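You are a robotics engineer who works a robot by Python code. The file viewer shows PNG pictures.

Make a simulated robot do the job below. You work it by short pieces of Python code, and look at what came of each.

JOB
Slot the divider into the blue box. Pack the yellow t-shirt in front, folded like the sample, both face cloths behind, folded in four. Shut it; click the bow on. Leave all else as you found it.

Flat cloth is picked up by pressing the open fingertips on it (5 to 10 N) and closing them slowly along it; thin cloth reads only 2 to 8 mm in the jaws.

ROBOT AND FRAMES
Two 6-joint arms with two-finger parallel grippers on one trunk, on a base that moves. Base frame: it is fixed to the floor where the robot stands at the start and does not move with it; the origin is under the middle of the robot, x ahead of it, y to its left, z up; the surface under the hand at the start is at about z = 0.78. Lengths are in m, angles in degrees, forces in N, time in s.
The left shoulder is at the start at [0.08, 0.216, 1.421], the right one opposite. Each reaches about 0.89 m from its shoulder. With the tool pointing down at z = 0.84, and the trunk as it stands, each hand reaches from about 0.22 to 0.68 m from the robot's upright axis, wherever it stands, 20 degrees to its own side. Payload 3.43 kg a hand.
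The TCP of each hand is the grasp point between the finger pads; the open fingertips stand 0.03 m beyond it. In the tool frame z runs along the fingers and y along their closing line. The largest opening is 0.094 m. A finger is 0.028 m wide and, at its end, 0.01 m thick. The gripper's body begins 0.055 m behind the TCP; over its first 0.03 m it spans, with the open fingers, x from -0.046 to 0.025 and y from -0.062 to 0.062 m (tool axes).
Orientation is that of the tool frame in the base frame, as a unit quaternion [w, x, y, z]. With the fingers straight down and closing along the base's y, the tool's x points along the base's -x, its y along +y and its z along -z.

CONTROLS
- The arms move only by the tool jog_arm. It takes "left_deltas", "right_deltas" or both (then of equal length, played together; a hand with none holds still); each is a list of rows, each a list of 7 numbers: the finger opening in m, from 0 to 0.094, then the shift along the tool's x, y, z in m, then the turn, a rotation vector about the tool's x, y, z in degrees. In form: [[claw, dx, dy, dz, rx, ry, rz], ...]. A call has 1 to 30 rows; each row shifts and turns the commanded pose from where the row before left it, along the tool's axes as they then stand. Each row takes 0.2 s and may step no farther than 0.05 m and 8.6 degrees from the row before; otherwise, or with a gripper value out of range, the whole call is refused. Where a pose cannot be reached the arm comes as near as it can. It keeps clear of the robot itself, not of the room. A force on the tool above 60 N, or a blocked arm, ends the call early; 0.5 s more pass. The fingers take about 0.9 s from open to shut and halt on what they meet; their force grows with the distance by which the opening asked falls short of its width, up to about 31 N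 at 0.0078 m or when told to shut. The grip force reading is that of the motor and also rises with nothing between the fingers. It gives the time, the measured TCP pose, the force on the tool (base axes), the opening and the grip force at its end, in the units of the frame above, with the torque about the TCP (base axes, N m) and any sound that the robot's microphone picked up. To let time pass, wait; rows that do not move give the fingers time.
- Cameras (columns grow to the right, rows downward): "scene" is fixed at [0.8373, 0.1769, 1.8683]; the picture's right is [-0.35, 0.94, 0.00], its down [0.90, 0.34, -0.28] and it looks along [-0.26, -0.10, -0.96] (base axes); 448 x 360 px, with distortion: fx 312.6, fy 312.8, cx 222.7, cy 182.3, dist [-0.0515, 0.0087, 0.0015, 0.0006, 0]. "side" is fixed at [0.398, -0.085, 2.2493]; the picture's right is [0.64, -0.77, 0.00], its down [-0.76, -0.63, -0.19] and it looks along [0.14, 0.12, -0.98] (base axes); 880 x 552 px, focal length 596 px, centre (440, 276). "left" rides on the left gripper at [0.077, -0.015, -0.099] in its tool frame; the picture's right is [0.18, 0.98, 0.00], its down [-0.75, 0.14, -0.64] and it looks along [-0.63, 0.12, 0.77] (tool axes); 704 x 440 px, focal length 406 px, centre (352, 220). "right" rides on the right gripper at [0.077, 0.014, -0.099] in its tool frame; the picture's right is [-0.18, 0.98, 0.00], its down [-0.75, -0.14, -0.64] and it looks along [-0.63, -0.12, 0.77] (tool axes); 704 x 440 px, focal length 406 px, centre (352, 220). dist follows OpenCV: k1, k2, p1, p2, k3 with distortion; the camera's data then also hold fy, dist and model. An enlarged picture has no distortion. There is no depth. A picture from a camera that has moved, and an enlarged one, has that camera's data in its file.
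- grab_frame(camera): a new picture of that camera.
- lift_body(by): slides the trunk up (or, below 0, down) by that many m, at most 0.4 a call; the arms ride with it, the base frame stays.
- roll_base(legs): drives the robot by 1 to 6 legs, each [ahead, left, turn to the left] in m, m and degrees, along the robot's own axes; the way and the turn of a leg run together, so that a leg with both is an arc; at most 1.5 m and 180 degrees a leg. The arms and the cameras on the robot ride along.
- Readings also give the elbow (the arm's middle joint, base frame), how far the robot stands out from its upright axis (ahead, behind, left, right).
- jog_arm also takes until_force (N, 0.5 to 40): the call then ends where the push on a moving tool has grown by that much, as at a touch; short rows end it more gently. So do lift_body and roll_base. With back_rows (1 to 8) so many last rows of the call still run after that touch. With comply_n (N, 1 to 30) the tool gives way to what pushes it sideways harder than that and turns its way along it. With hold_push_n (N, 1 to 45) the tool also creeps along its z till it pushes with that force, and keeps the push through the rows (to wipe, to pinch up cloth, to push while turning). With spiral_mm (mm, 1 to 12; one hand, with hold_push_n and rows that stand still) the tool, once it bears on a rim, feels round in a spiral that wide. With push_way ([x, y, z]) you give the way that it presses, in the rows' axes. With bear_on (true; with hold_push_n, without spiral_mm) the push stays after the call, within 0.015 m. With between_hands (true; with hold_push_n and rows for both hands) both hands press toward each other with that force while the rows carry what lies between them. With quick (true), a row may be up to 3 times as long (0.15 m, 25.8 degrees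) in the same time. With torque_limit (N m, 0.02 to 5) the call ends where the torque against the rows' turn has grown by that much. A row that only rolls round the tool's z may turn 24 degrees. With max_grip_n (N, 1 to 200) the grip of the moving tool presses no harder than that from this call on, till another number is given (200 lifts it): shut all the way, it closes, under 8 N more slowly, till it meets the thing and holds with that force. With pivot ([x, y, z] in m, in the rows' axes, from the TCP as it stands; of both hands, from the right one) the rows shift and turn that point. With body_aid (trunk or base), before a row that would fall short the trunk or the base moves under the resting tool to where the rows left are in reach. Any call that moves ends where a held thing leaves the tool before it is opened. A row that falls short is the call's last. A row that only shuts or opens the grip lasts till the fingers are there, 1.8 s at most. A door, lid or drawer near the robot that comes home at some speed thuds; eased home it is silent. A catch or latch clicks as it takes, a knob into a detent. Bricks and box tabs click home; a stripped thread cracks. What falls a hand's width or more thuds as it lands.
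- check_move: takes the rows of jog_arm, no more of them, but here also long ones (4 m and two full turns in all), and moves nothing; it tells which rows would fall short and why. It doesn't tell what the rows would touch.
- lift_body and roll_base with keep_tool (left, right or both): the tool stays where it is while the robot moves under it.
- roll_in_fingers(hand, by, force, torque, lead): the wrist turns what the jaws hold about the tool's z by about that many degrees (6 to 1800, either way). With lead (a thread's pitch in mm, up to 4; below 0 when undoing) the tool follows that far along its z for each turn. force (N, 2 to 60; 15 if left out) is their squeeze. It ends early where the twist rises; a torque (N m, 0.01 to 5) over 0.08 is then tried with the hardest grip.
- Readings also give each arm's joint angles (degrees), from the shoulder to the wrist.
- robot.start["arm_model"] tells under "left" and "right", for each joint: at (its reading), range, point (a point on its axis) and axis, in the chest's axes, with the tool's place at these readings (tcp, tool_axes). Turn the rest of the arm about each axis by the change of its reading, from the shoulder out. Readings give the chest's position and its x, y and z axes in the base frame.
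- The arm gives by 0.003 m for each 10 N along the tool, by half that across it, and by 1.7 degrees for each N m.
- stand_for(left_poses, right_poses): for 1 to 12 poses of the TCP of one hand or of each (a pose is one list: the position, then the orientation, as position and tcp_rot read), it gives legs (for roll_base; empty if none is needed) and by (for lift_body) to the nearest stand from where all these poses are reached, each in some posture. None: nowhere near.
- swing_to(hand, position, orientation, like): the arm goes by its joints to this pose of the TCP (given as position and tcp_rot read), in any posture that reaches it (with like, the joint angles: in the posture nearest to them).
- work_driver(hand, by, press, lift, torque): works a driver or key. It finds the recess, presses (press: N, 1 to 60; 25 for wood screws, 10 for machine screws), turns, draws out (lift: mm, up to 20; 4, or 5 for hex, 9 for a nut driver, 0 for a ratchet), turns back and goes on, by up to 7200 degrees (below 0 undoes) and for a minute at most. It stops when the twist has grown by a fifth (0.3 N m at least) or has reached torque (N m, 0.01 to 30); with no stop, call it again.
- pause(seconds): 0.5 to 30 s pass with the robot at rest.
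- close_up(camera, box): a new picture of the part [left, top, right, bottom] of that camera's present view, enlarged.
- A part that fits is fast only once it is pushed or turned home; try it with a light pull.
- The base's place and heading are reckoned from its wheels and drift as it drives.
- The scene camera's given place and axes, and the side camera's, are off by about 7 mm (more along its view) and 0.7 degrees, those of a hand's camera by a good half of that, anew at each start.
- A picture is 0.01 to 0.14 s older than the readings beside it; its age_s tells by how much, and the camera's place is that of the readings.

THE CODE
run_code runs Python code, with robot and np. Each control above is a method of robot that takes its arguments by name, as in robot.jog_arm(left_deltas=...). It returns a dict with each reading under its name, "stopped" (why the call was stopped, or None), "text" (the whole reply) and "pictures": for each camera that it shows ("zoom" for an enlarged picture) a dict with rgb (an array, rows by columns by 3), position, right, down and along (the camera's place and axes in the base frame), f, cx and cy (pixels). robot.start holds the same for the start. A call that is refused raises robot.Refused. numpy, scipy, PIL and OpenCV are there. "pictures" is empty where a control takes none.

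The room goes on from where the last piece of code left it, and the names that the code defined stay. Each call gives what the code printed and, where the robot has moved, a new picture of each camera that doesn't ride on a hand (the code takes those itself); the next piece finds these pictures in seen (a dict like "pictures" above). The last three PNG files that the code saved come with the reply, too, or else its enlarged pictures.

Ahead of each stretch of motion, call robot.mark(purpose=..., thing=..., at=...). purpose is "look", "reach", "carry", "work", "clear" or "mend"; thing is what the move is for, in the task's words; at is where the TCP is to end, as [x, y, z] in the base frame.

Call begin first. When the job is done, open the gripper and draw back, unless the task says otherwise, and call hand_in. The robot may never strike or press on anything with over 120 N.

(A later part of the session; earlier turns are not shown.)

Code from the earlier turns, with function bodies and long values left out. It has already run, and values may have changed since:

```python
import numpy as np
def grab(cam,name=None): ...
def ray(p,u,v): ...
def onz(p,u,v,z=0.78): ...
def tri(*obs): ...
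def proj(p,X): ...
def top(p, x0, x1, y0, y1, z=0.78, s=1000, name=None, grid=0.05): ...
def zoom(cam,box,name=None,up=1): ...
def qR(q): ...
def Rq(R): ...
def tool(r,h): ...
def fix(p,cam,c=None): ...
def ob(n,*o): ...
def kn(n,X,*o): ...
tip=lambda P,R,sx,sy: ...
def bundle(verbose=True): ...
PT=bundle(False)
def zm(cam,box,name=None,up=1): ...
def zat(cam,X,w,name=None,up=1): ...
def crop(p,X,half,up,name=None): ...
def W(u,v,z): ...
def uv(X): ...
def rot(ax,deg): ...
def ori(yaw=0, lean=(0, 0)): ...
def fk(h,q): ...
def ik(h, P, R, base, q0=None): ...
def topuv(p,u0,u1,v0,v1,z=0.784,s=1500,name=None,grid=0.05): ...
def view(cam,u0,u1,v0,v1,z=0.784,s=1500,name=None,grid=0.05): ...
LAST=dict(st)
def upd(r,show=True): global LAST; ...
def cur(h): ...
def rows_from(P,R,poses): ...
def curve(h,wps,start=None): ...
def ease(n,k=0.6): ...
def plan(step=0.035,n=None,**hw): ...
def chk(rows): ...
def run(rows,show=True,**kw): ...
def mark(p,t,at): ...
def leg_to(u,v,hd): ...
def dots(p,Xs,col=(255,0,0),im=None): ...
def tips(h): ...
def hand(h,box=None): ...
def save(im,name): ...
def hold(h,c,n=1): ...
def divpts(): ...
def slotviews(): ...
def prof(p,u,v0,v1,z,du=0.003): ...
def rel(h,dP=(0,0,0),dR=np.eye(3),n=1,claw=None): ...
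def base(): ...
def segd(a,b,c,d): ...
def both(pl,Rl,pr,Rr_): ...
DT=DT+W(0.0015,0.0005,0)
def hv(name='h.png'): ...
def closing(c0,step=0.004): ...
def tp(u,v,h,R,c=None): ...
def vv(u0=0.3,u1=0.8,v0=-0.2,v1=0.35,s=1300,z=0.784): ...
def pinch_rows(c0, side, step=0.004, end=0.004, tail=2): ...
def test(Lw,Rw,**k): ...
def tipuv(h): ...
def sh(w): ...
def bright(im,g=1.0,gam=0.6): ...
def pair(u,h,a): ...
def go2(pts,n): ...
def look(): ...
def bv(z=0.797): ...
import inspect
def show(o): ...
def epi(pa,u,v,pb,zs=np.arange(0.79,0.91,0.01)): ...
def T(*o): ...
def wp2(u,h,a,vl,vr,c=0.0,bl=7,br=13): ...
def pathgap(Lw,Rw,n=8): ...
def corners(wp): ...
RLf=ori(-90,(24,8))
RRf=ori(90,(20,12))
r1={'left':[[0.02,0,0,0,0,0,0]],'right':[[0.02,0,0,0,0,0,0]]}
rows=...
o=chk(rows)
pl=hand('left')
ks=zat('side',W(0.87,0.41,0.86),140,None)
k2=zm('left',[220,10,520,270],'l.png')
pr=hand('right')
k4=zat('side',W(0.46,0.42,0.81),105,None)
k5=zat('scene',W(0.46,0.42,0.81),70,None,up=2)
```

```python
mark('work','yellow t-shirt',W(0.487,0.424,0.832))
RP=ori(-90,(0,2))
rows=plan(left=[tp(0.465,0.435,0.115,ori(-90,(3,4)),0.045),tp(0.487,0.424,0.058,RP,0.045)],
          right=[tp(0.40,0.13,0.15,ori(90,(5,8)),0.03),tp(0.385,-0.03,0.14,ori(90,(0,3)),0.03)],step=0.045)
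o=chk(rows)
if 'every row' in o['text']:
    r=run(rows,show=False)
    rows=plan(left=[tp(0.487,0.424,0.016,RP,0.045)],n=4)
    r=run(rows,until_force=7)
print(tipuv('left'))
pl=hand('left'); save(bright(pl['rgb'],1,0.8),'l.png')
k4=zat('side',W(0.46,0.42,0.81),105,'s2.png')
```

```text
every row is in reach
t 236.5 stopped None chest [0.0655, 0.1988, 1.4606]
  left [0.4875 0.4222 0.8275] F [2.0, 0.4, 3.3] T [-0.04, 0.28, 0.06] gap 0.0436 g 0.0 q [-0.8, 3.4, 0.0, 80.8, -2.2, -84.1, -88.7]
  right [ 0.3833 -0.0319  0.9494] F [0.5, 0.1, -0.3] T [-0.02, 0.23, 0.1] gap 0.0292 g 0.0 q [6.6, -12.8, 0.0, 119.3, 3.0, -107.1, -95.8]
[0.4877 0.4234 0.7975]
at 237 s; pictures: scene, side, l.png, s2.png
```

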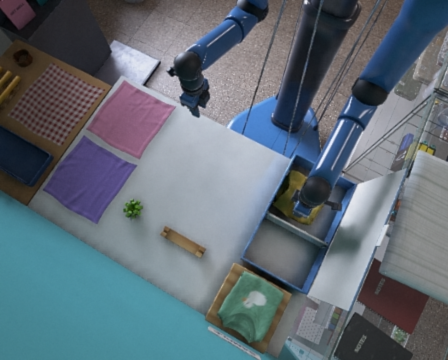

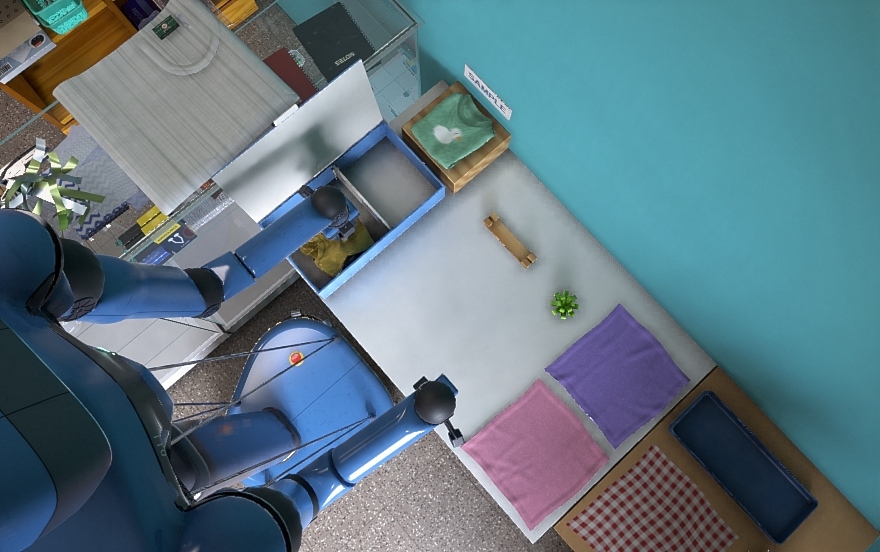

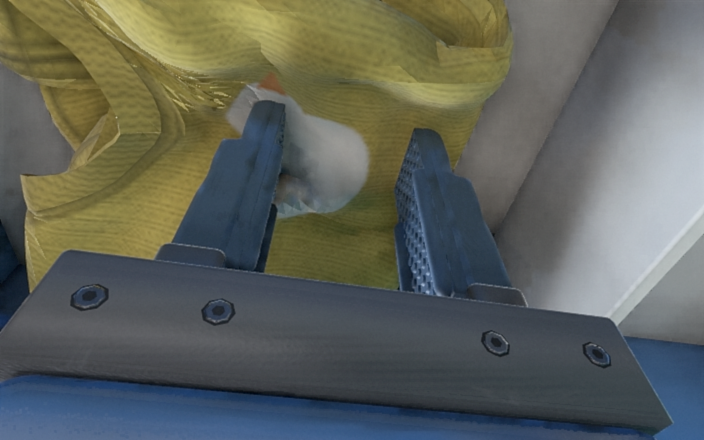

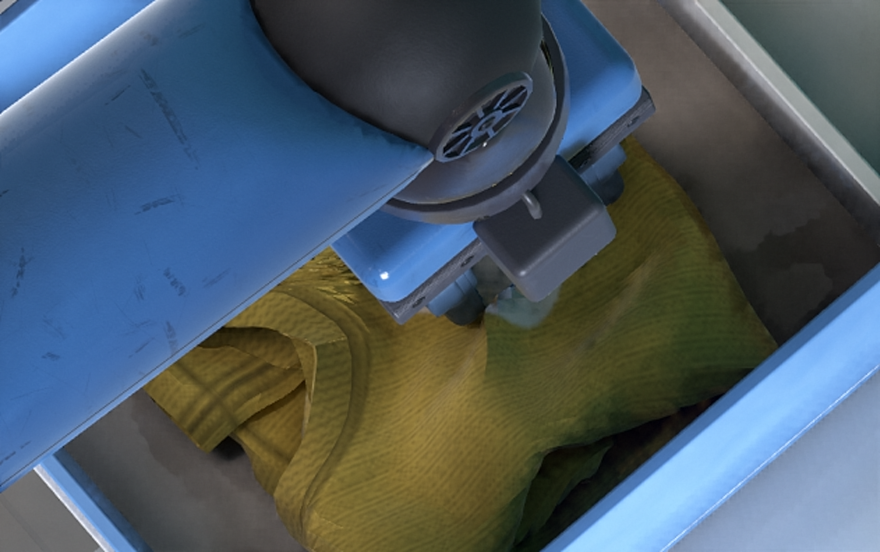

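```python
mark('clear','yellow t-shirt',W(0.44,0.44,0.95))
rows=plan(left=[tp(0.487,0.424,0.06,RP,0.045),tp(0.43,0.445,0.14,ori(-90,(5,2)),0.045)],step=0.035)
r=run(rows)
pl=hand('left'); k2=zm('left',[180,0,560,270],'l.png')
k4=zat('side',W(0.46,0.42,0.81),105,'s2.png')
k5=zat('scene',W(0.46,0.42,0.81),70,'s.png',up=2)
```

```text
t 238.0 stopped None chest [0.0657, 0.1991, 1.4605]
  left [0.4269 0.4449 0.9486] F [4.2, 1.9, 0.1] T [-0.18, 0.58, 0.02] gap 0.0439 g 0.0 q [3.8, -9.1, 0.0, 115.8, -1.3, -101.9, -93.7]
  right [ 0.3833 -0.0318  0.9494] F [0.6, -0.1, -0.3] T [0.01, 0.22, 0.08] gap 0.0292 g 0.1 q [6.6, -12.8, 0.0, 119.4, 3.0, -107.1, -95.8]
at 238 s; pictures: scene, side, l.png, s2.png, s.png
```

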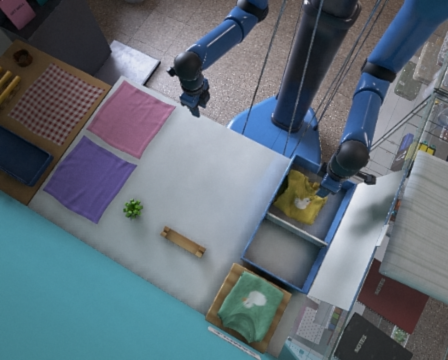

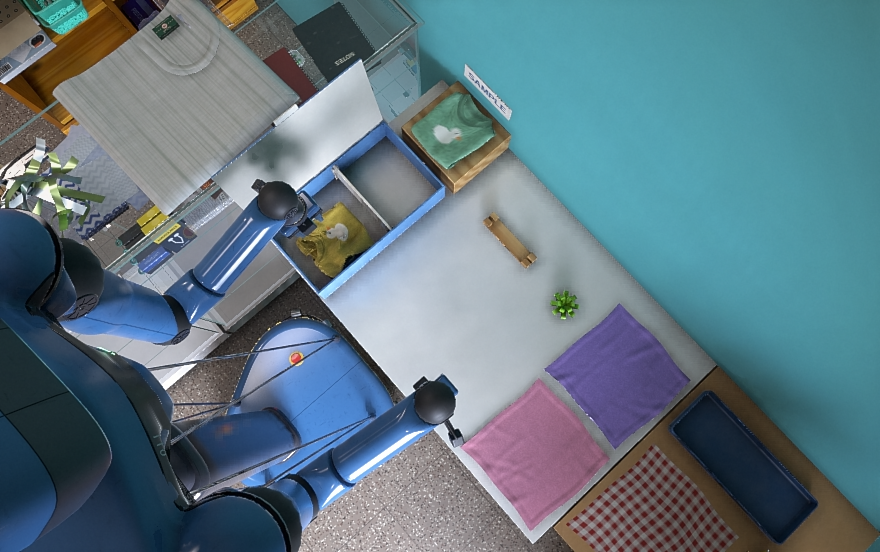

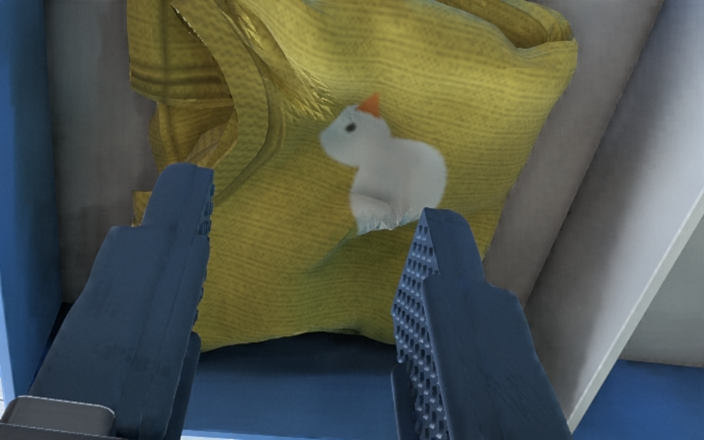

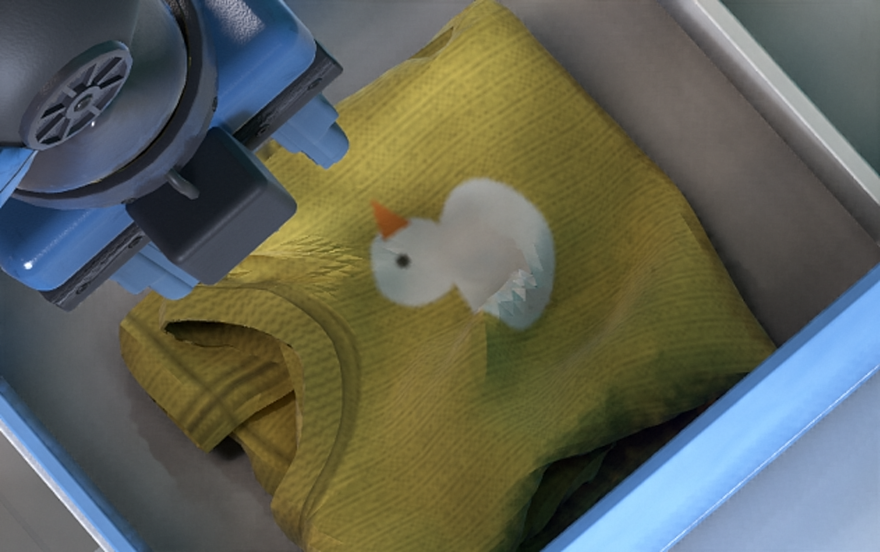

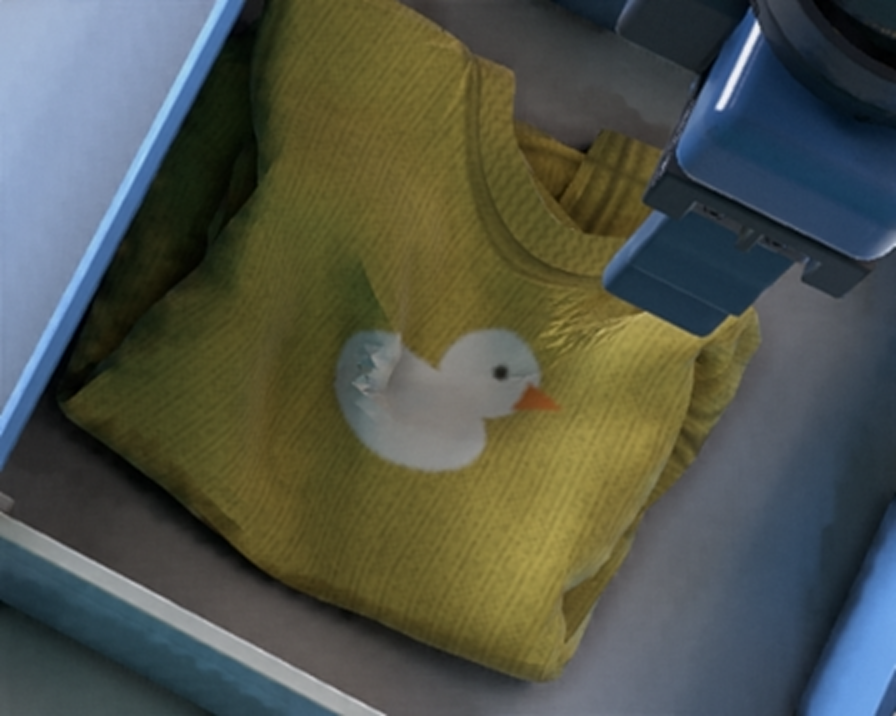

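```python
print('eye',T((k5,500,372),(k4,403,261),(k2,351,127)))
print('beak',T((k5,561,408),(k4,372,200),(k2,377,91)))
print('tail',T((k5,398,335),(k4,480,312),(k2,358,232)))
print('crumple',T((k5,367,385),(k4,522,280),(k2,390,226)))
print('neck',T((k5,438,368),(k4,456,284),(k2,358,166)))
print('collar R',T((k5,513,72),(k4,272,508),(k2,135,192)))
print('bendL',T((k5,555,678),(k2,577,42)))
k5=zat('scene',W(0.45,0.43,0.80),85,None,up=2)
topuv(k5,0.33,0.58,0.31,0.56,z=0.805,s=2800,name='t1.png',grid=0.025)
# floor around the right end of the table
ps=robot.grab_frame(camera='side')['pictures']['side']
print(PT)
```

```text
eye (array([0.4558, 0.4341, 0.8031]), array([0.0009, 0.0009, 0.0016]))
beak (array([0.4602, 0.4514, 0.8134]), array([0.0009, 0.0009, 0.0014]))
tail (array([0.4637, 0.4019, 0.8209]), array([0.0017, 0.0024, 0.0014]))
crumple (array([0.4785, 0.4023, 0.8139]), array([0.0006, 0.001 , 0.0006]))
neck (array([0.4626, 0.4188, 0.8013]), array([0.0011, 0.0009, 0.0013]))
collar R (array([0.3785, 0.4   , 0.8097]), array([0.0012, 0.0009, 0.001 ]))
bendL (array([0.5265, 0.4797, 0.8128]), array([0.0006, 0.0006]))
{'L1': array([0.3973, 0.3914, 0.8964]), 'L2': array([0.4245, 0.3912, 0.8964]), 'L3': array([0.3978, 0.4859, 0.8965]), 'L4': array([0.4247, 0.486 , 0.8965]), 'R1': array([ 0.5354, -0.3958,  0.9242]), 'R2': array([ 0.5354, -0.3011,  0.9242]), 'R3': array([ 0.5626, -0.2999,  0.9238]), 'bfl': array([0.8096, 0.4344, 0.8611]), 'bfr': array([0.7773, 0.2081, 0.861 ]), 'blk1': array([0.7994, 0.1962, 0.8567]), 'blk2': array([0.8261, 0.39  , 0.8567]), 'blk3': array([0.9858, 0.168 , 0.8567]), 'blk4': array([1.0142, 0.3627, 0.8567]), 'bnl': array([0.4157, 0.494 , 0.861 ]), 'bnl_in': array([0.4196, 0.4887, 0.8611]), 'bnr': array([0.3821, 0.2678, 0.8611]), 'chk': array([ 0.626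 , -0.5654,  0.7814]), 'dbfl': array([ 0.5887, -0.2427,  0.7801]), 'dbfr': array([ 0.5881, -0.2482,  0.7801]), 'dbnl': array([ 0.3738, -0.2123,  0.7801]), 'dtfl': array([ 0.5887, -0.243 ,  0.8514]), 'dtfr': array([ 0.5878, -0.2478,  0.8514]), 'dtnl': array([ 0.3738, -0.2124,  0.8514]), 'dtnr': array([ 0.3731, -0.217 ,  0.8514]), 'hemL': array([0.3846, 0.1474, 0.7838]), 'hemR': array([ 0.3466, -0.1174,  0.7842]), 'lidf': array([0.8176, 0.4788, 1.0865]), 'lidn': array([0.4224, 0.5356, 1.0865]), 'pink_fl': array([ 0.5714, -0.2606,  0.7844]), 'pink_fr': array([ 0.5306, -0.5069,  0.7842]), 'pur_fl': array([ 0.8427, -0.3014,  0.7842]), 'pur_fr': array([ 0.8005, -0.5472,  0.7838]), 'pur_nl': array([ 0.5948, -0.2578,  0.7843]), 'pur_nr': array([ 0.5548, -0.5029,  0.7841]), 'slvL': array([0.5763, 0.1569, 0.784 ]), 'slvR': array([ 0.5263, -0.1819,  0.7842])}
at 238 s; pictures: t1.png
```

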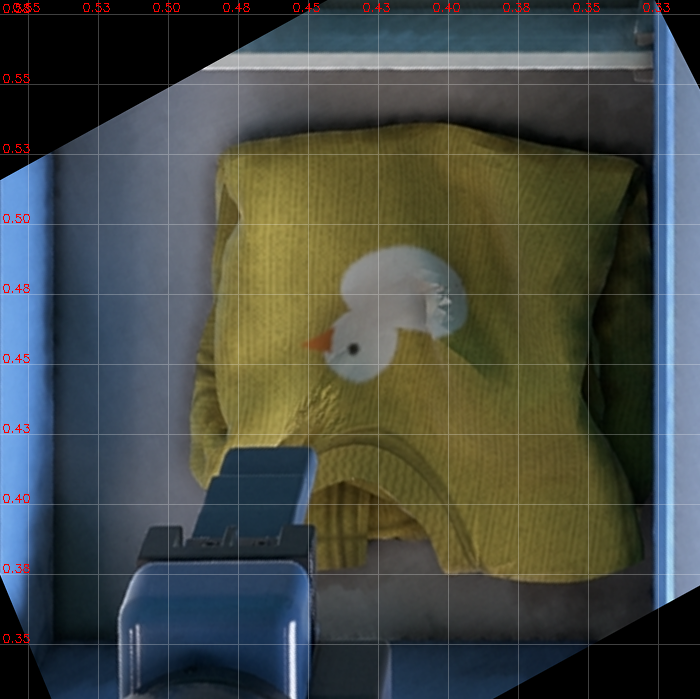

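```python
RP=ori(-90,(0,0))
mark('work','yellow t-shirt',W(0.482,0.462,0.83))
rows=plan(left=[tp(0.478,0.461,0.062,RP,0.045),tp(0.482,0.462,0.040,RP,0.045)],step=0.035)
rows['left']+=[[0.045,0,0,0.011,0,0,0],[0.045,0,0,0.009,0,0,0]]
r=run(rows)
mark('work','yellow t-shirt',W(0.45,0.377,0.83))
rows=plan(left=[tp(0.480,0.458,0.058,RP,0.052),tp(0.452,0.384,0.064,RP,0.07),tp(0.450,0.377,0.042,RP,0.07)],step=0.035)
rows['left']+=[[0.07,0,0,0.011,0,0,0],[0.07,0,0,0.009,0,0,0]]
r=run(rows)
mark('clear','yellow t-shirt',W(0.40,0.26,0.95))
rows=plan(left=[tp(0.450,0.377,0.065,RP,0.07),tp(0.44,0.36,0.125,RP,0.06),tp(0.39,0.22,0.14,ori(-90,(0,-3)),0.03)],step=0.045)
o=chk(rows)
if 'every row' in o['text']: r=run(rows)
k4=zat('side',W(0.46,0.42,0.81),105,'s2.png')
k5=zat('scene',W(0.46,0.42,0.81),70,'s.png',up=2)
k5b=zat('scene',W(0.45,0.43,0.80),85,None,up=2)
topuv(k5b,0.33,0.58,0.31,0.56,z=0.803,s=2800,name='t1.png',grid=0.025)
```

```text
t 239.6 stopped None chest [0.066, 0.1989, 1.4606]
  left [0.4829 0.4625 0.8304] F [1.3, -1.0, 6.0] T [0.0, 0.14, 0.09] gap 0.0439 g 0.1 q [6.5, 3.0, 0.0, 81.8, -0.3, -85.1, -96.1]
  right [ 0.3835 -0.0319  0.9493] F [0.9, -0.8, -0.2] T [0.06, 0.26, 0.09] gap 0.0292 g 0.1 q [6.6, -12.8, 0.0, 119.3, 3.0, -107.1, -95.8]
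t 241.4 stopped None chest [0.0657, 0.1989, 1.4606]
  left [0.4488 0.3771 0.8319] F [2.9, 0.4, 4.3] T [0.0, 0.39, 0.09] gap 0.0698 g 0.0 q [-7.3, -2.6, 0.0, 88.4, 0.0, -85.7, -82.6]
  right [ 0.3833 -0.0319  0.9493] F [0.8, -0.7, -0.2] T [0.07, 0.3, 0.1] gap 0.0292 g 0.0 q [6.6, -12.8, 0.0, 119.4, 3.0, -107.1, -95.8]
every row is in reach
t 243.3 stopped None chest [0.0661, 0.1986, 1.4605]
  left [0.3902 0.2224 0.9505] F [2.9, -0.1, 0.8] T [0.17, 0.31, -0.14] gap 0.0295 g 0.0 q [-34.2, -3.0, 0.0, 110.3, 2.7, -105.6, -54.9]
  right [ 0.3837 -0.032   0.9492] F [0.8, -0.7, -0.3] T [0.07, 0.3, 0.1] gap 0.0292 g 0.0 q [6.6, -12.8, 0.0, 119.4, 3.0, -107.1, -95.8]
at 243 s; pictures: scene, side, s2.png, s.png, t1.png
```

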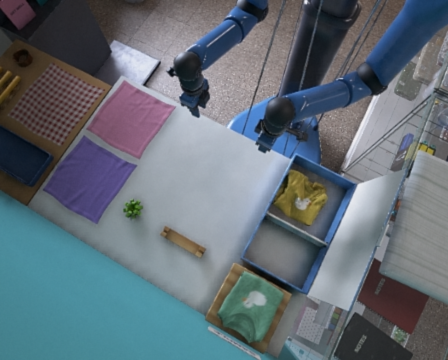

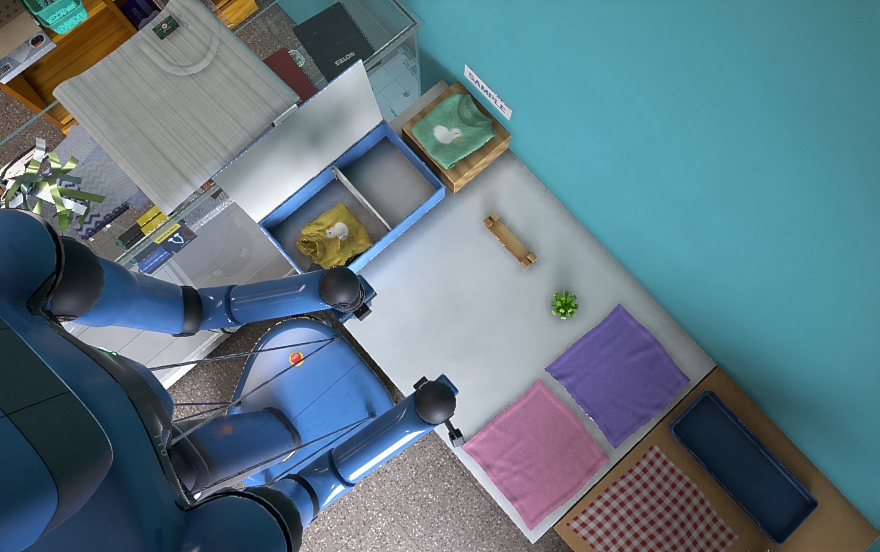

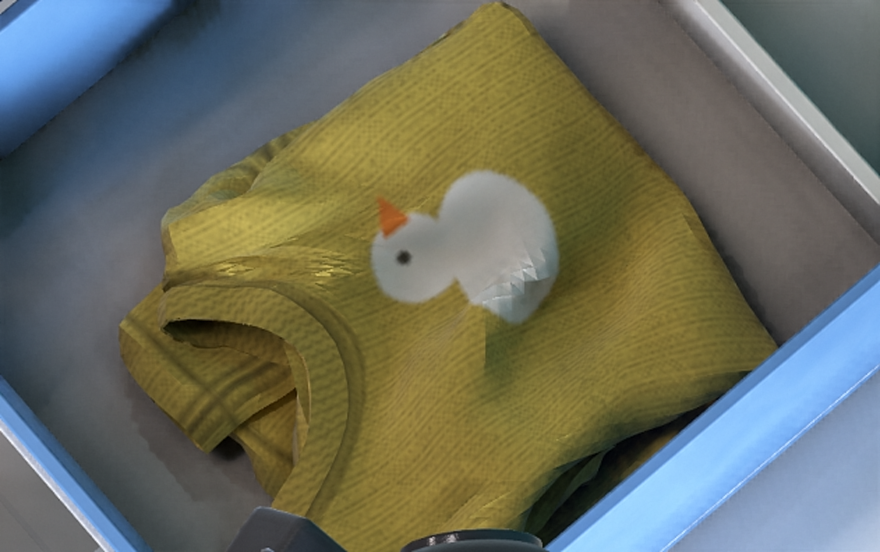

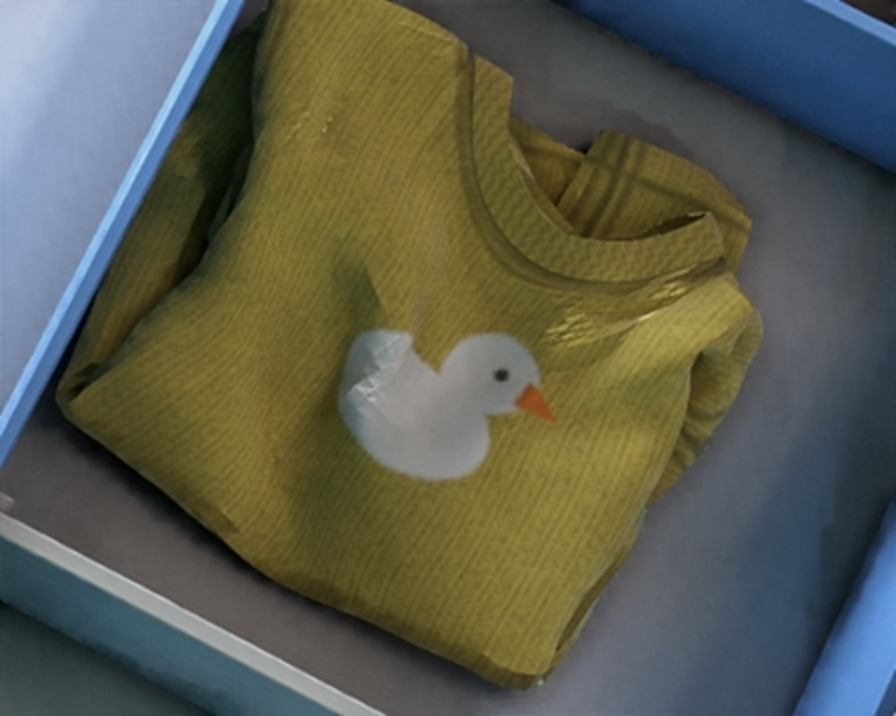

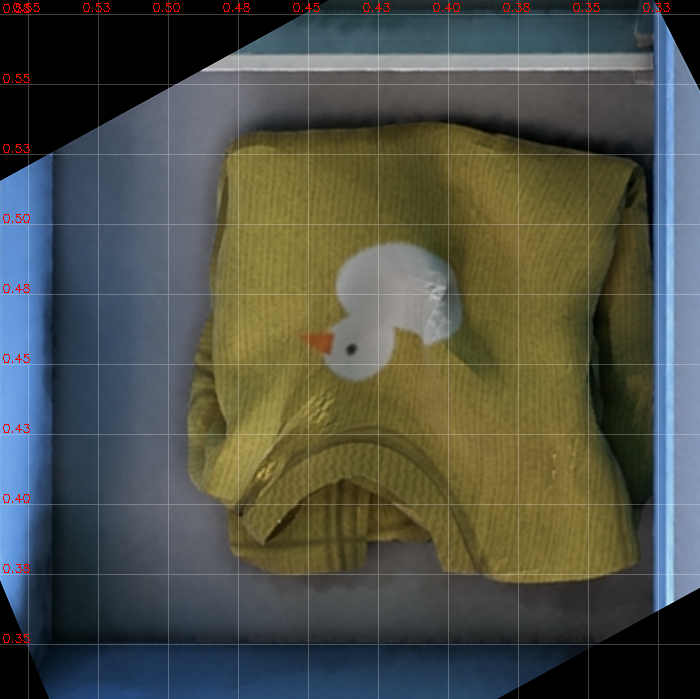

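```python
print(base()); print({k:LAST[k] for k in LAST if k not in ('pictures','text')}.keys())
k=zat('side',W(0.61,-0.295,0.784),300,None)
topuv(k,0.31,0.92,-0.48,-0.03,z=0.784,s=1400,name='t1.png',grid=0.05)
k=zat('scene',W(0.61,-0.295,0.784),190,None,up=2)
topuv(k,0.31,0.92,-0.48,-0.03,z=0.784,s=1400,name='t2.png',grid=0.05)
print(LAST['text'][:1500])
```

```text
(np.float64(0.06588352853188073), np.float64(0.1978233790477393), np.float64(-8.6), np.float64(1.4605))
dict_keys(['stopped', 'time', 'left_position', 'left_tcp_rot', 'left_contact_force', 'left_torque', 'left_finger_gap', 'left_gripper_force', 'left_joint angles', 'left_elbow', 'right_position', 'right_tcp_rot', 'right_contact_force', 'right_torque', 'right_finger_gap', 'right_gripper_force', 'right_joint angles', 'right_elbow', "left joints allow a turn about the tool's z of", 'trunk travel left (down, up)', 'robot x, y, heading', 'stands out', 'chest position', 'chest axes'])
time: 243.3
left_position: [0.4189, 0.1634, 0.9505]
left_tcp_rot: [0.016, 0.757, 0.653, -0.02]
left_contact_force: [2.9, -0.1, 0.8]
left_torque: [0.17, 0.31, -0.14]
left_finger_gap: 0.0295
left_gripper_force: 0.0
left_joint angles: [-34.2, -3.0, 0.0, 110.3, 2.7, -105.6, -54.9]
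left_elbow: [0.19, 0.388, 1.097]
right_position: [0.375, -0.0873, 0.9492]
right_tcp_rot: [0.018, -0.652, 0.758, 0.018]
right_contact_force: [0.8, -0.7, -0.3]
right_torque: [0.07, 0.3, 0.1]
right_finger_gap: 0.0292
right_gripper_force: 0.0
right_joint angles: [6.6, -12.8, 0.0, 119.4, 3.0, -107.1, -95.8]
right_elbow: [0.07, -0.015, 1.099]
left joints allow a turn about the tool's z of: [110.0, -220.0]
trunk travel left (down, up): [-0.792, 0.048]
robot x, y, heading: [0.0654, 0.2024, -8.6]
stands out: [0.41, 0.38, 0.35, 0.35]
chest position: [0.0661, 0.1986, 1.4605]
chest axes: [[0.9886, -0.1506, -0.0002], [0.1506, 0.9886, 0.0003], [0.0001, -0.0003, 1.0]]
at 243 s; pictures: t1.png, t2.png
```

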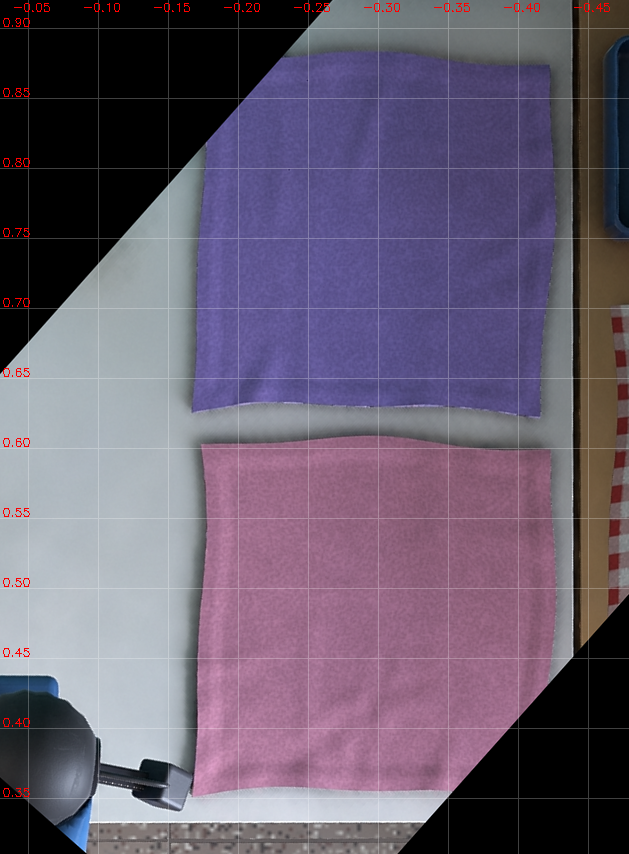

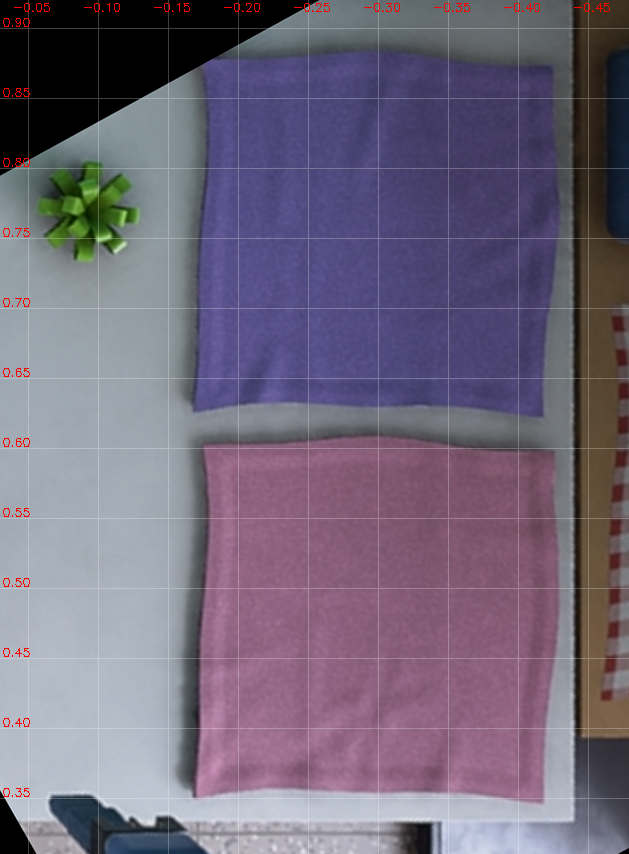

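```python
pS=zm('scene',[0,0,448,360],None)
k=zm('scene',[30,0,290,170],'s.png',up=2)
try:
    for pt in [(160,62),(113,40),(140,85),(108,45),(80,0)]:
        print(pt,[uv(onz(pS,*pt,z)).round(2) for z in (0.0,0.4)])
except Exception as e: print(e)
def feas(bu,bv_,hd,ch,poses):
    B=W(bu,bv_,0); b=(B[0],B[1],hd,ch); out=[]
    for h,wp in poses:
        q,e=ik(h,wp[0],wp[1],b)[:2]
        out.append(round(float(e),3))
    return out
poses=[('left',tp(0.48,-0.215,0.0,ori(-90,(0,0)))),('right',tp(0.476,-0.385,0.0,ori(90,(0,0)))),
       ('left',tp(0.48,-0.215,0.15,ori(-90,(0,0)))),('right',tp(0.476,-0.385,0.15,ori(90,(0,0)))),
       ('left',tp(0.755,-0.215,0.0,ori(-90,(0,0)))),('right',tp(0.75,-0.385,0.0,ori(90,(0,0)))),
       ('left',tp(0.50,-0.30,0.0,ori(0,(0,0)))),('left',tp(0.653,0.30,0.15,ori(0,(0,0)))),('left',tp(0.653,0.475,0.03,ori(0,(0,-8)))),
       ('left',tp(0.772,-0.085,0.0,ori(0,(0,0))))]
print(ik('left',poses[0][1][0],poses[0][1][1],(W(0.135,-0.1,0)[0],W(0.135,-0.1,0)[1],-8.6,1.37)))
for bv_ in (-0.08,-0.13,-0.18):
  for ch in (1.40,1.36,1.32,1.28):
    print(bv_,ch,feas(0.135,bv_,-8.6,ch,poses))
```

```text
(160, 62) [array([-0.25, -0.82,  0.  ]), array([-0.02, -0.58,  0.4 ])]
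(113, 40) [array([-0.24, -1.24, -0.  ]), array([-0.02, -0.91,  0.4 ])]
(140, 85) [array([-0.01, -0.85,  0.  ]), array([ 0.16, -0.6 ,  0.4 ])]
(108, 45) [array([-0.19, -1.25,  0.  ]), array([ 0.03, -0.92,  0.4 ])]
(80, 0) [array([-0.43, -1.69,  0.  ]), array([-0.17, -1.26,  0.4 ])]
(array([-51.1555,  10.7126,   0.    ,  84.8494,   0.0104, -95.5713, -38.694 ]), np.float64(4.140907213530443e-13), [array([0.2299, 0.0825, 1.4721]), array([0.2299, 0.0825, 1.3702]), array([0.2401, 0.0651, 1.2634]), array([ 0.2823, -0.0071,  1.021 ]), array([ 0.335 , -0.0975,  0.9941]), array([ 0.4432, -0.2832,  1.015 ]), array([ 0.4432, -0.2832,  0.945 ])])
-0.08 1.4 [0.0, 0.0, 1.293, 14.705, 50.931, 0.0, 0.0, 0.0, 0.0, 21.485]
-0.08 1.36 [0.0, 0.0, 24.311, 35.869, 34.969, 0.0, 0.0, 17.115, 0.0, 5.417]
-0.08 1.32 [0.0, 0.0, 46.405, 56.878, 20.955, 0.0, 0.0, 39.545, 0.0, 0.0]
-0.08 1.28 [0.0, 0.0, 67.759, 77.963, 8.813, 0.0, 0.0, 61.053, 0.0, 0.0]
-0.13 1.4 [0.0, 0.0, 8.812, 14.021, 33.834, 0.0, 0.0, 0.0, 15.929, 10.849]
-0.13 1.36 [0.0, 0.0, 31.276, 35.053, 17.82, 0.0, 0.0, 10.895, 1.607, 0.0]
-0.13 1.32 [0.0, 0.0, 53.045, 55.962, 3.747, 0.0, 0.0, 33.617, 0.0, 0.0]
-0.13 1.28 [0.0, 0.0, 74.302, 77.797, 0.0, 0.0, 0.0, 55.291, 0.0, 0.0]
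-0.18 1.4 [0.0, 0.0, 13.161, 13.838, 19.058, 0.0, 0.0, 0.0, 38.915, 2.824]
-0.18 1.36 [0.0, 0.0, 35.214, 34.838, 2.978, 0.0, 0.0, 1.87, 24.785, 0.0]
-0.18 1.32 [0.0, 0.0, 56.764, 55.723, 0.0, 0.0, 0.0, 24.989, 12.418, 0.0]
-0.18 1.28 [0.0, 0.0, 77.988, 77.862, 0.0, 0.0, 0.0, 46.932, 1.749, 0.0]
at 243 s; pictures: s.png
```

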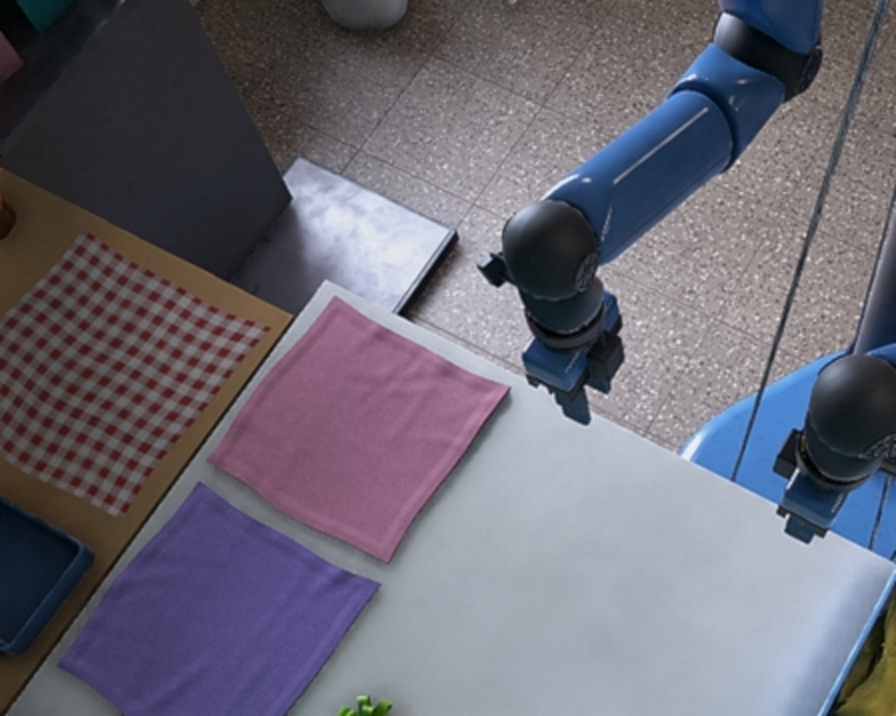

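```python
k=zm('side',[190,280,450,520],'s2.png')
kk=zm('scene',[210,60,340,180],'s.png',up=2)
topuv(k,-0.35,0.45,-0.25,0.65,z=0.15,s=800,name='t1.png',grid=0.05)
```

```text
at 243 s; pictures: s2.png, s.png, t1.png
```

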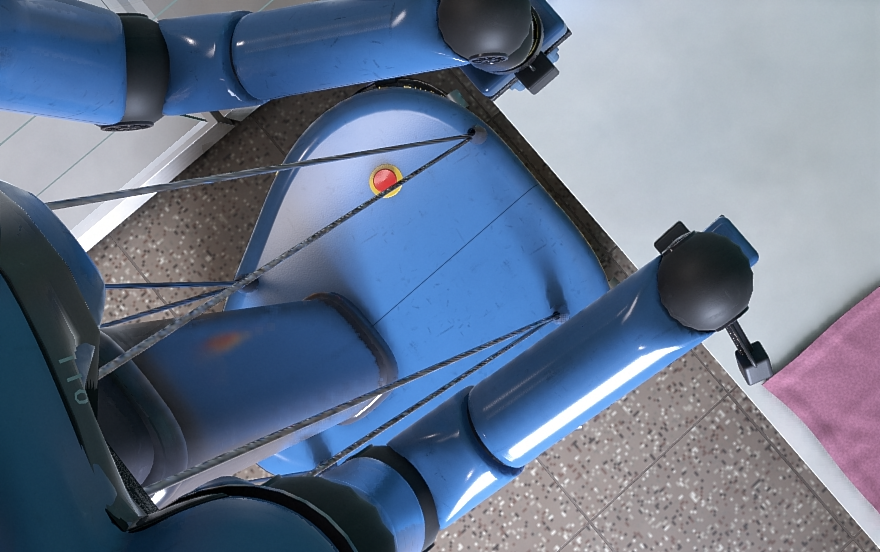

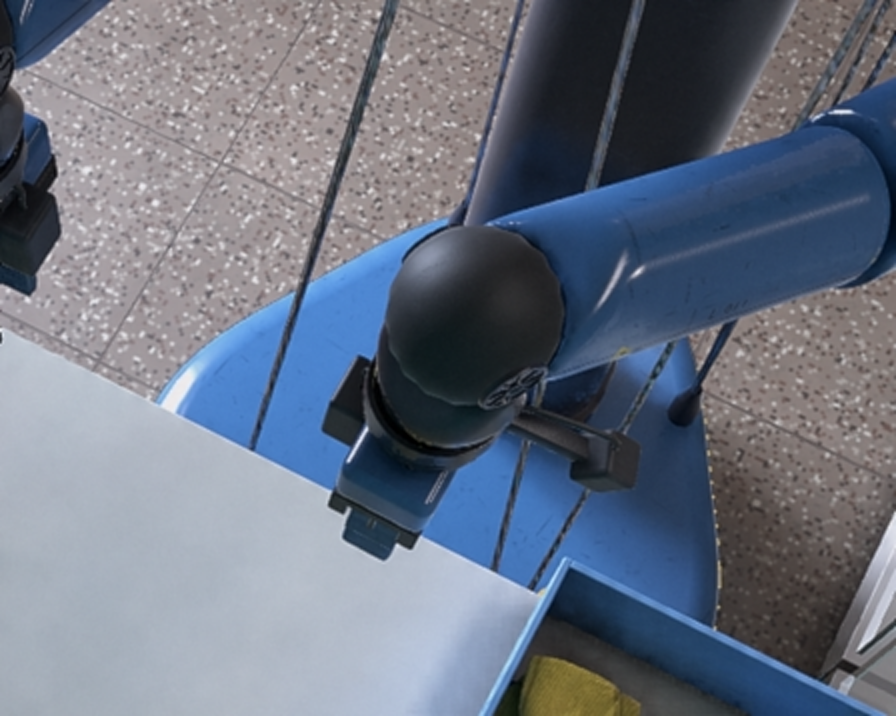

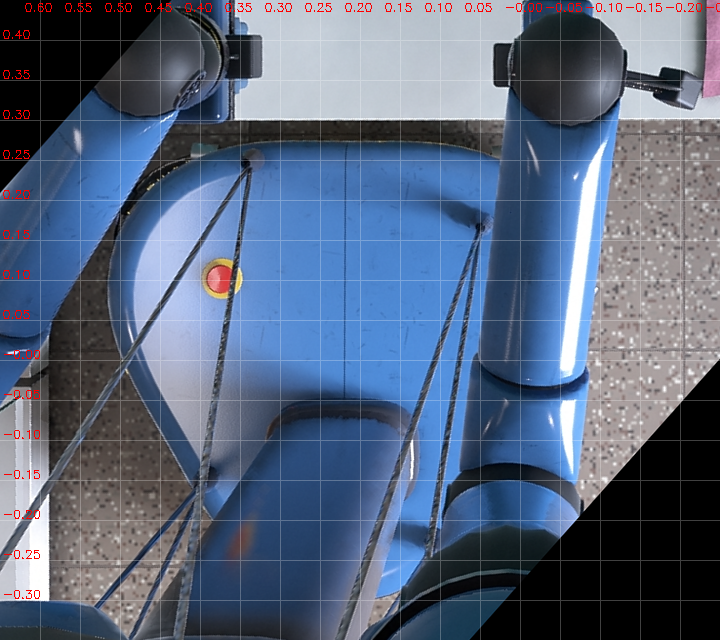

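```python
poses=[('left',tp(0.48,-0.215,0.0,ori(-90,(0,0)))),('right',tp(0.476,-0.385,0.0,ori(90,(0,0)))),
       ('left',tp(0.48,-0.215,0.14,ori(-90,(8,0)))),('right',tp(0.476,-0.385,0.14,ori(90,(8,0)))),
       ('left',tp(0.755,-0.215,0.0,ori(-90,(0,0)))),('right',tp(0.75,-0.385,0.0,ori(90,(0,0)))),
       ('left',tp(0.50,-0.30,0.0,ori(0,(0,0)))),('left',tp(0.5,-0.28,0.14,ori(0,(0,-10)))),('left',tp(0.653,0.28,0.15,ori(0,(0,0)))),('left',tp(0.653,0.475,0.03,ori(0,(0,-8)))),
       ('left',tp(0.772,-0.085,0.0,ori(0,(0,0)))),('left',tp(0.54,0.435,0.09,ori(0,(0,0))))]
for bv_ in (-0.10,-0.14):
 for hd in (-16,-21,-26):
  for ch in (1.39,1.37,1.35):
    print(bv_,hd,ch,feas(0.135,bv_,hd,ch,poses))
```

```text
-0.1 -16 1.39 [0.0, 0.0, 0.0, 0.0, 20.312, 0.0, 0.0, 0.0, 5.242, 0.0, 0.0, 0.0]
-0.1 -16 1.37 [0.0, 0.0, 7.005, 2.747, 12.287, 0.0, 0.0, 0.0, 16.813, 0.0, 0.0, 0.0]
-0.1 -16 1.35 [0.0, 0.0, 17.938, 13.332, 4.751, 0.0, 0.0, 0.0, 28.13, 0.0, 0.0, 0.0]
-0.1 -21 1.39 [0.0, 0.0, 0.0, 0.0, 7.379, 9.605, 0.0, 0.0, 7.981, 0.0, 0.0, 0.0]
-0.1 -21 1.37 [0.0, 0.0, 9.523, 3.001, 0.0, 1.554, 0.0, 0.0, 19.457, 0.0, 0.0, 0.0]
-0.1 -21 1.35 [0.0, 0.0, 20.381, 13.655, 0.0, 0.0, 0.0, 0.209, 30.695, 0.0, 0.0, 0.0]
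-0.1 -26 1.39 [0.0, 0.0, 0.575, 0.0, 0.0, 22.356, 0.0, 0.0, 9.989, 0.0, 0.0, 0.0]
-0.1 -26 1.37 [0.0, 0.0, 11.492, 2.776, 0.0, 14.337, 0.0, 0.0, 21.392, 0.0, 0.0, 0.0]
-0.1 -26 1.35 [0.0, 0.0, 22.28, 13.495, 0.0, 6.808, 0.0, 3.369, 32.572, 0.0, 0.0, 0.0]
-0.14 -16 1.39 [0.0, 0.0, 0.0, 0.0, 7.341, 0.0, 0.0, 0.0, 0.566, 10.183, 0.0, 0.0]
-0.14 -16 1.37 [0.0, 0.0, 9.136, 2.068, 0.0, 0.0, 0.0, 0.0, 12.293, 3.023, 0.0, 0.0]
-0.14 -16 1.35 [0.0, 0.0, 19.945, 12.634, 0.0, 0.0, 0.0, 4.047, 23.741, 0.0, 0.0, 0.0]
-0.14 -21 1.39 [0.0, 0.0, 0.0, 0.0, 0.0, 7.977, 0.0, 0.0, 3.431, 7.646, 0.0, 0.0]
-0.14 -21 1.37 [0.0, 0.0, 10.687, 2.582, 0.0, 0.0, 0.0, 0.0, 15.064, 0.478, 0.0, 0.0]
-0.14 -21 1.35 [0.0, 0.0, 21.428, 13.221, 0.0, 0.0, 0.0, 6.676, 26.432, 0.0, 0.0, 0.0]
-0.14 -26 1.39 [0.0, 0.0, 0.897, 0.0, 0.0, 20.836, 0.0, 0.0, 5.487, 6.628, 0.0, 0.0]
-0.14 -26 1.37 [0.0, 0.0, 11.663, 2.55, 0.0, 12.814, 0.0, 0.0, 17.05, 0.0, 0.0, 0.0]
-0.14 -26 1.35 [0.0, 0.0, 22.335, 13.257, 0.0, 5.281, 0.0, 8.814, 28.36, 0.0, 0.0, 0.0]
at 243 s; pictures: none, as the robot has not moved
```

```python
leg=leg_to(0.14,-0.115,-20.0); print(leg)
mark('reach','pink face cloth',W(0.478,-0.30,0.88))
r=robot.roll_base(legs=[leg] if np.ndim(leg)==1 else leg); upd(r)
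if r['stopped'] is None:
    r=robot.lift_body(by=-0.07); upd(r)
print(base(),tipuv('left'),tipuv('right'))
pl=hand('left'); pr=hand('right')
save(pl['rgb'],'l.png'); save(pr['rgb'],'r.png')
```

```text
[0.13785640535319052, -0.3121227586174632, -11.4]
t 246.0 stopped None chest [0.1243, -0.135, 1.4605]
  left [ 0.4935 -0.1662  0.95  ] F [2.1, -1.5, 0.3] T [0.31, 0.29, 0.04] gap 0.0295 g 0.0 q [-34.2, -3.0, 0.0, 110.2, 2.8, -105.5, -55.0]
  right [ 0.4387 -0.4143  0.9487] F [0.8, -0.8, 0.3] T [0.12, 0.28, 0.06] gap 0.0292 g 0.1 q [6.6, -12.8, 0.0, 119.4, 3.0, -107.1, -95.8]
t 247.4 stopped None chest [0.124, -0.1328, 1.3904]
  left [ 0.4933 -0.1647  0.8811] F [4.2, -0.4, 2.0] T [0.06, 0.49, 0.02] gap 0.0295 g 0.2 q [-34.1, -3.0, 0.0, 110.3, 2.8, -105.6, -55.0]
  right [ 0.4387 -0.4127  0.8794] F [0.4, -0.5, -0.1] T [0.14, 0.01, 0.08] gap 0.0292 g 0.1 q [6.5, -12.7, 0.0, 119.4, 3.0, -107.1, -95.7]
(np.float64(0.12378352853188072), np.float64(-0.1335766209522607), np.float64(-20.0), np.float64(1.3904)) [ 0.4929 -0.1663  0.8511] [ 0.4389 -0.4112  0.8494]
at 247 s; pictures: scene, side, l.png, r.png
```

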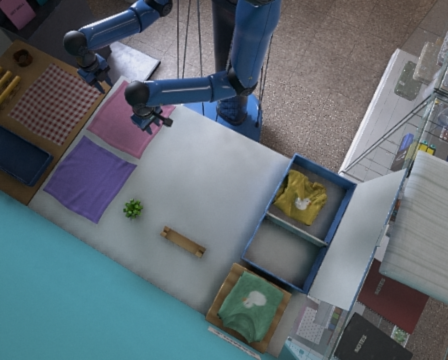

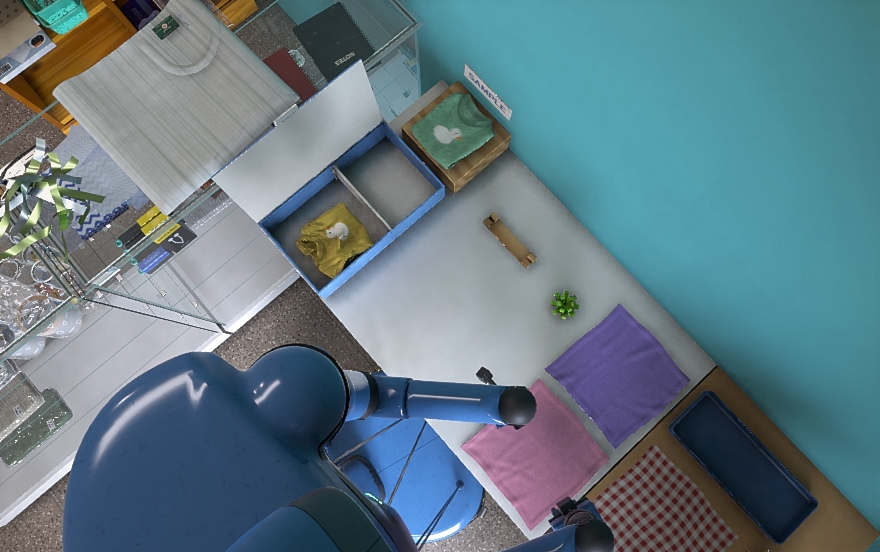

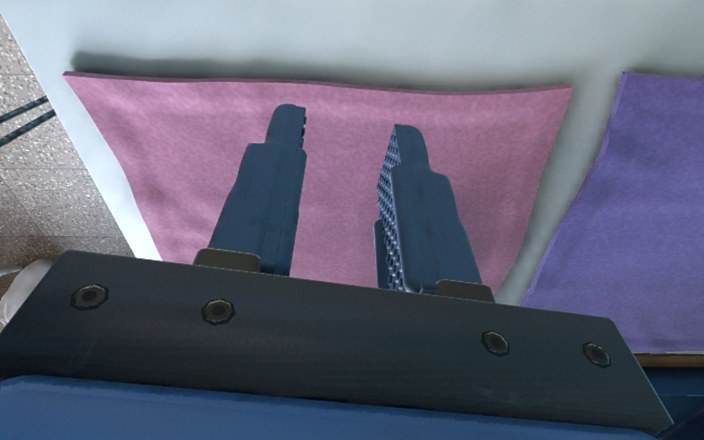

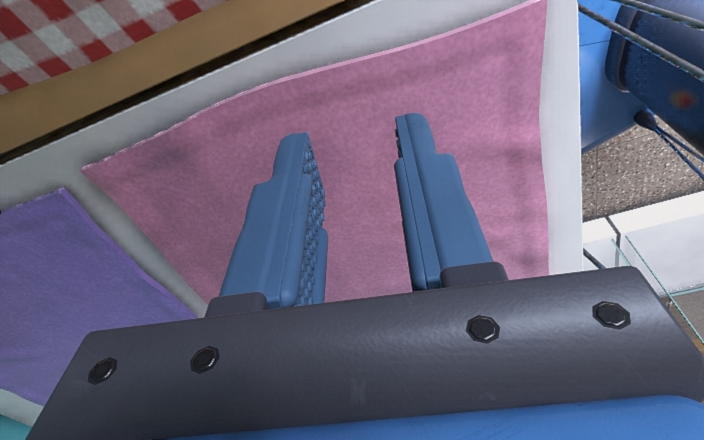

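```python
print('pink near-left',uv(onz(pl,64,74,0.784)).round(4),'far-left',uv(onz(pl,572,88,0.784)).round(4),'purple nl',uv(onz(pl,623,73,0.784)).round(4))
print('pink far-right',uv(onz(pr,83,167,0.784)).round(4),'near-right',uv(onz(pr,546,0,0.784)).round(4),'purple nr',uv(onz(pr,64,188,0.784)).round(4))
for n in ['pink_fl','pink_fr','pur_nl','pur_nr']: print(n,uv(PT[n]).round(4))
print(DT)
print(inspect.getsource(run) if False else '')
```

```text
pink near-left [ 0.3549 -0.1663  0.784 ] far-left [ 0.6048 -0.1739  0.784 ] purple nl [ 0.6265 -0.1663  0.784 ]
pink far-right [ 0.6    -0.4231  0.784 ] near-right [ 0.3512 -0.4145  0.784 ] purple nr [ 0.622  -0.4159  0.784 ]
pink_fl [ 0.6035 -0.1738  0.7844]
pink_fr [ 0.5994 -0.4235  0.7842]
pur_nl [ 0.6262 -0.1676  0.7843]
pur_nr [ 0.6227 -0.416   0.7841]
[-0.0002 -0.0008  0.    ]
at 247 s; pictures: none, as the robot has not moved
```

```python
RL0=ori(-90,(0,0)); RR0=ori(90,(0,0))
mark('reach','pink face cloth',W(0.478,-0.30,0.812))
rows=plan(left=[tp(0.480,-0.213,0.025,RL0,0.034),tp(0.480,-0.215,0.006,RL0,0.034)],right=[tp(0.475,-0.386,0.025,RR0,0.034),tp(0.4765,-0.385,0.006,RR0,0.034)],step=0.025)
o=chk(rows)
if 'every row' in o['text']:
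    r=run(rows,show=False)
    mark('work','pink face cloth',W(0.478,-0.30,0.812))
    f=lambda a:[list(map(float,x)) for x in a]
    rows={'left':[[0.034,0,0,0,0,0,0]]*4+f(pinch_rows(0.034,0.5)),'right':[[0.034,0,0,0,0,0,0]]*4+f(pinch_rows(0.034,-0.5))}
    r=run(rows,hold_push_n=8)
print(tipuv('left'),tipuv('right'))
pl=hand('left'); pr=hand('right')
save(pl['rgb'],'l.png'); save(pr['rgb'],'r.png')
```

```text
every row is in reach
t 251.3 stopped None chest [0.1224, -0.1319, 1.3905]
  left [ 0.4856 -0.2155  0.8139] F [-0.9, -0.6, 7.2] T [0.08, 0.13, -0.13] gap 0.0076 g 19.2 q [-41.9, 2.7, 0.0, 91.8, 0.1, -94.7, -37.1]
  right [ 0.4825 -0.3848  0.8136] F [-4.7, -0.9, 7.8] T [0.17, -0.24, -0.01] gap 0.0065 g 16.2 q [-2.9, -7.8, 0.0, 103.0, -0.1, -95.0, -98.2]
[ 0.4856 -0.2154  0.7839] [ 0.4826 -0.3848  0.7836]
at 251 s; pictures: scene, side, l.png, r.png
```

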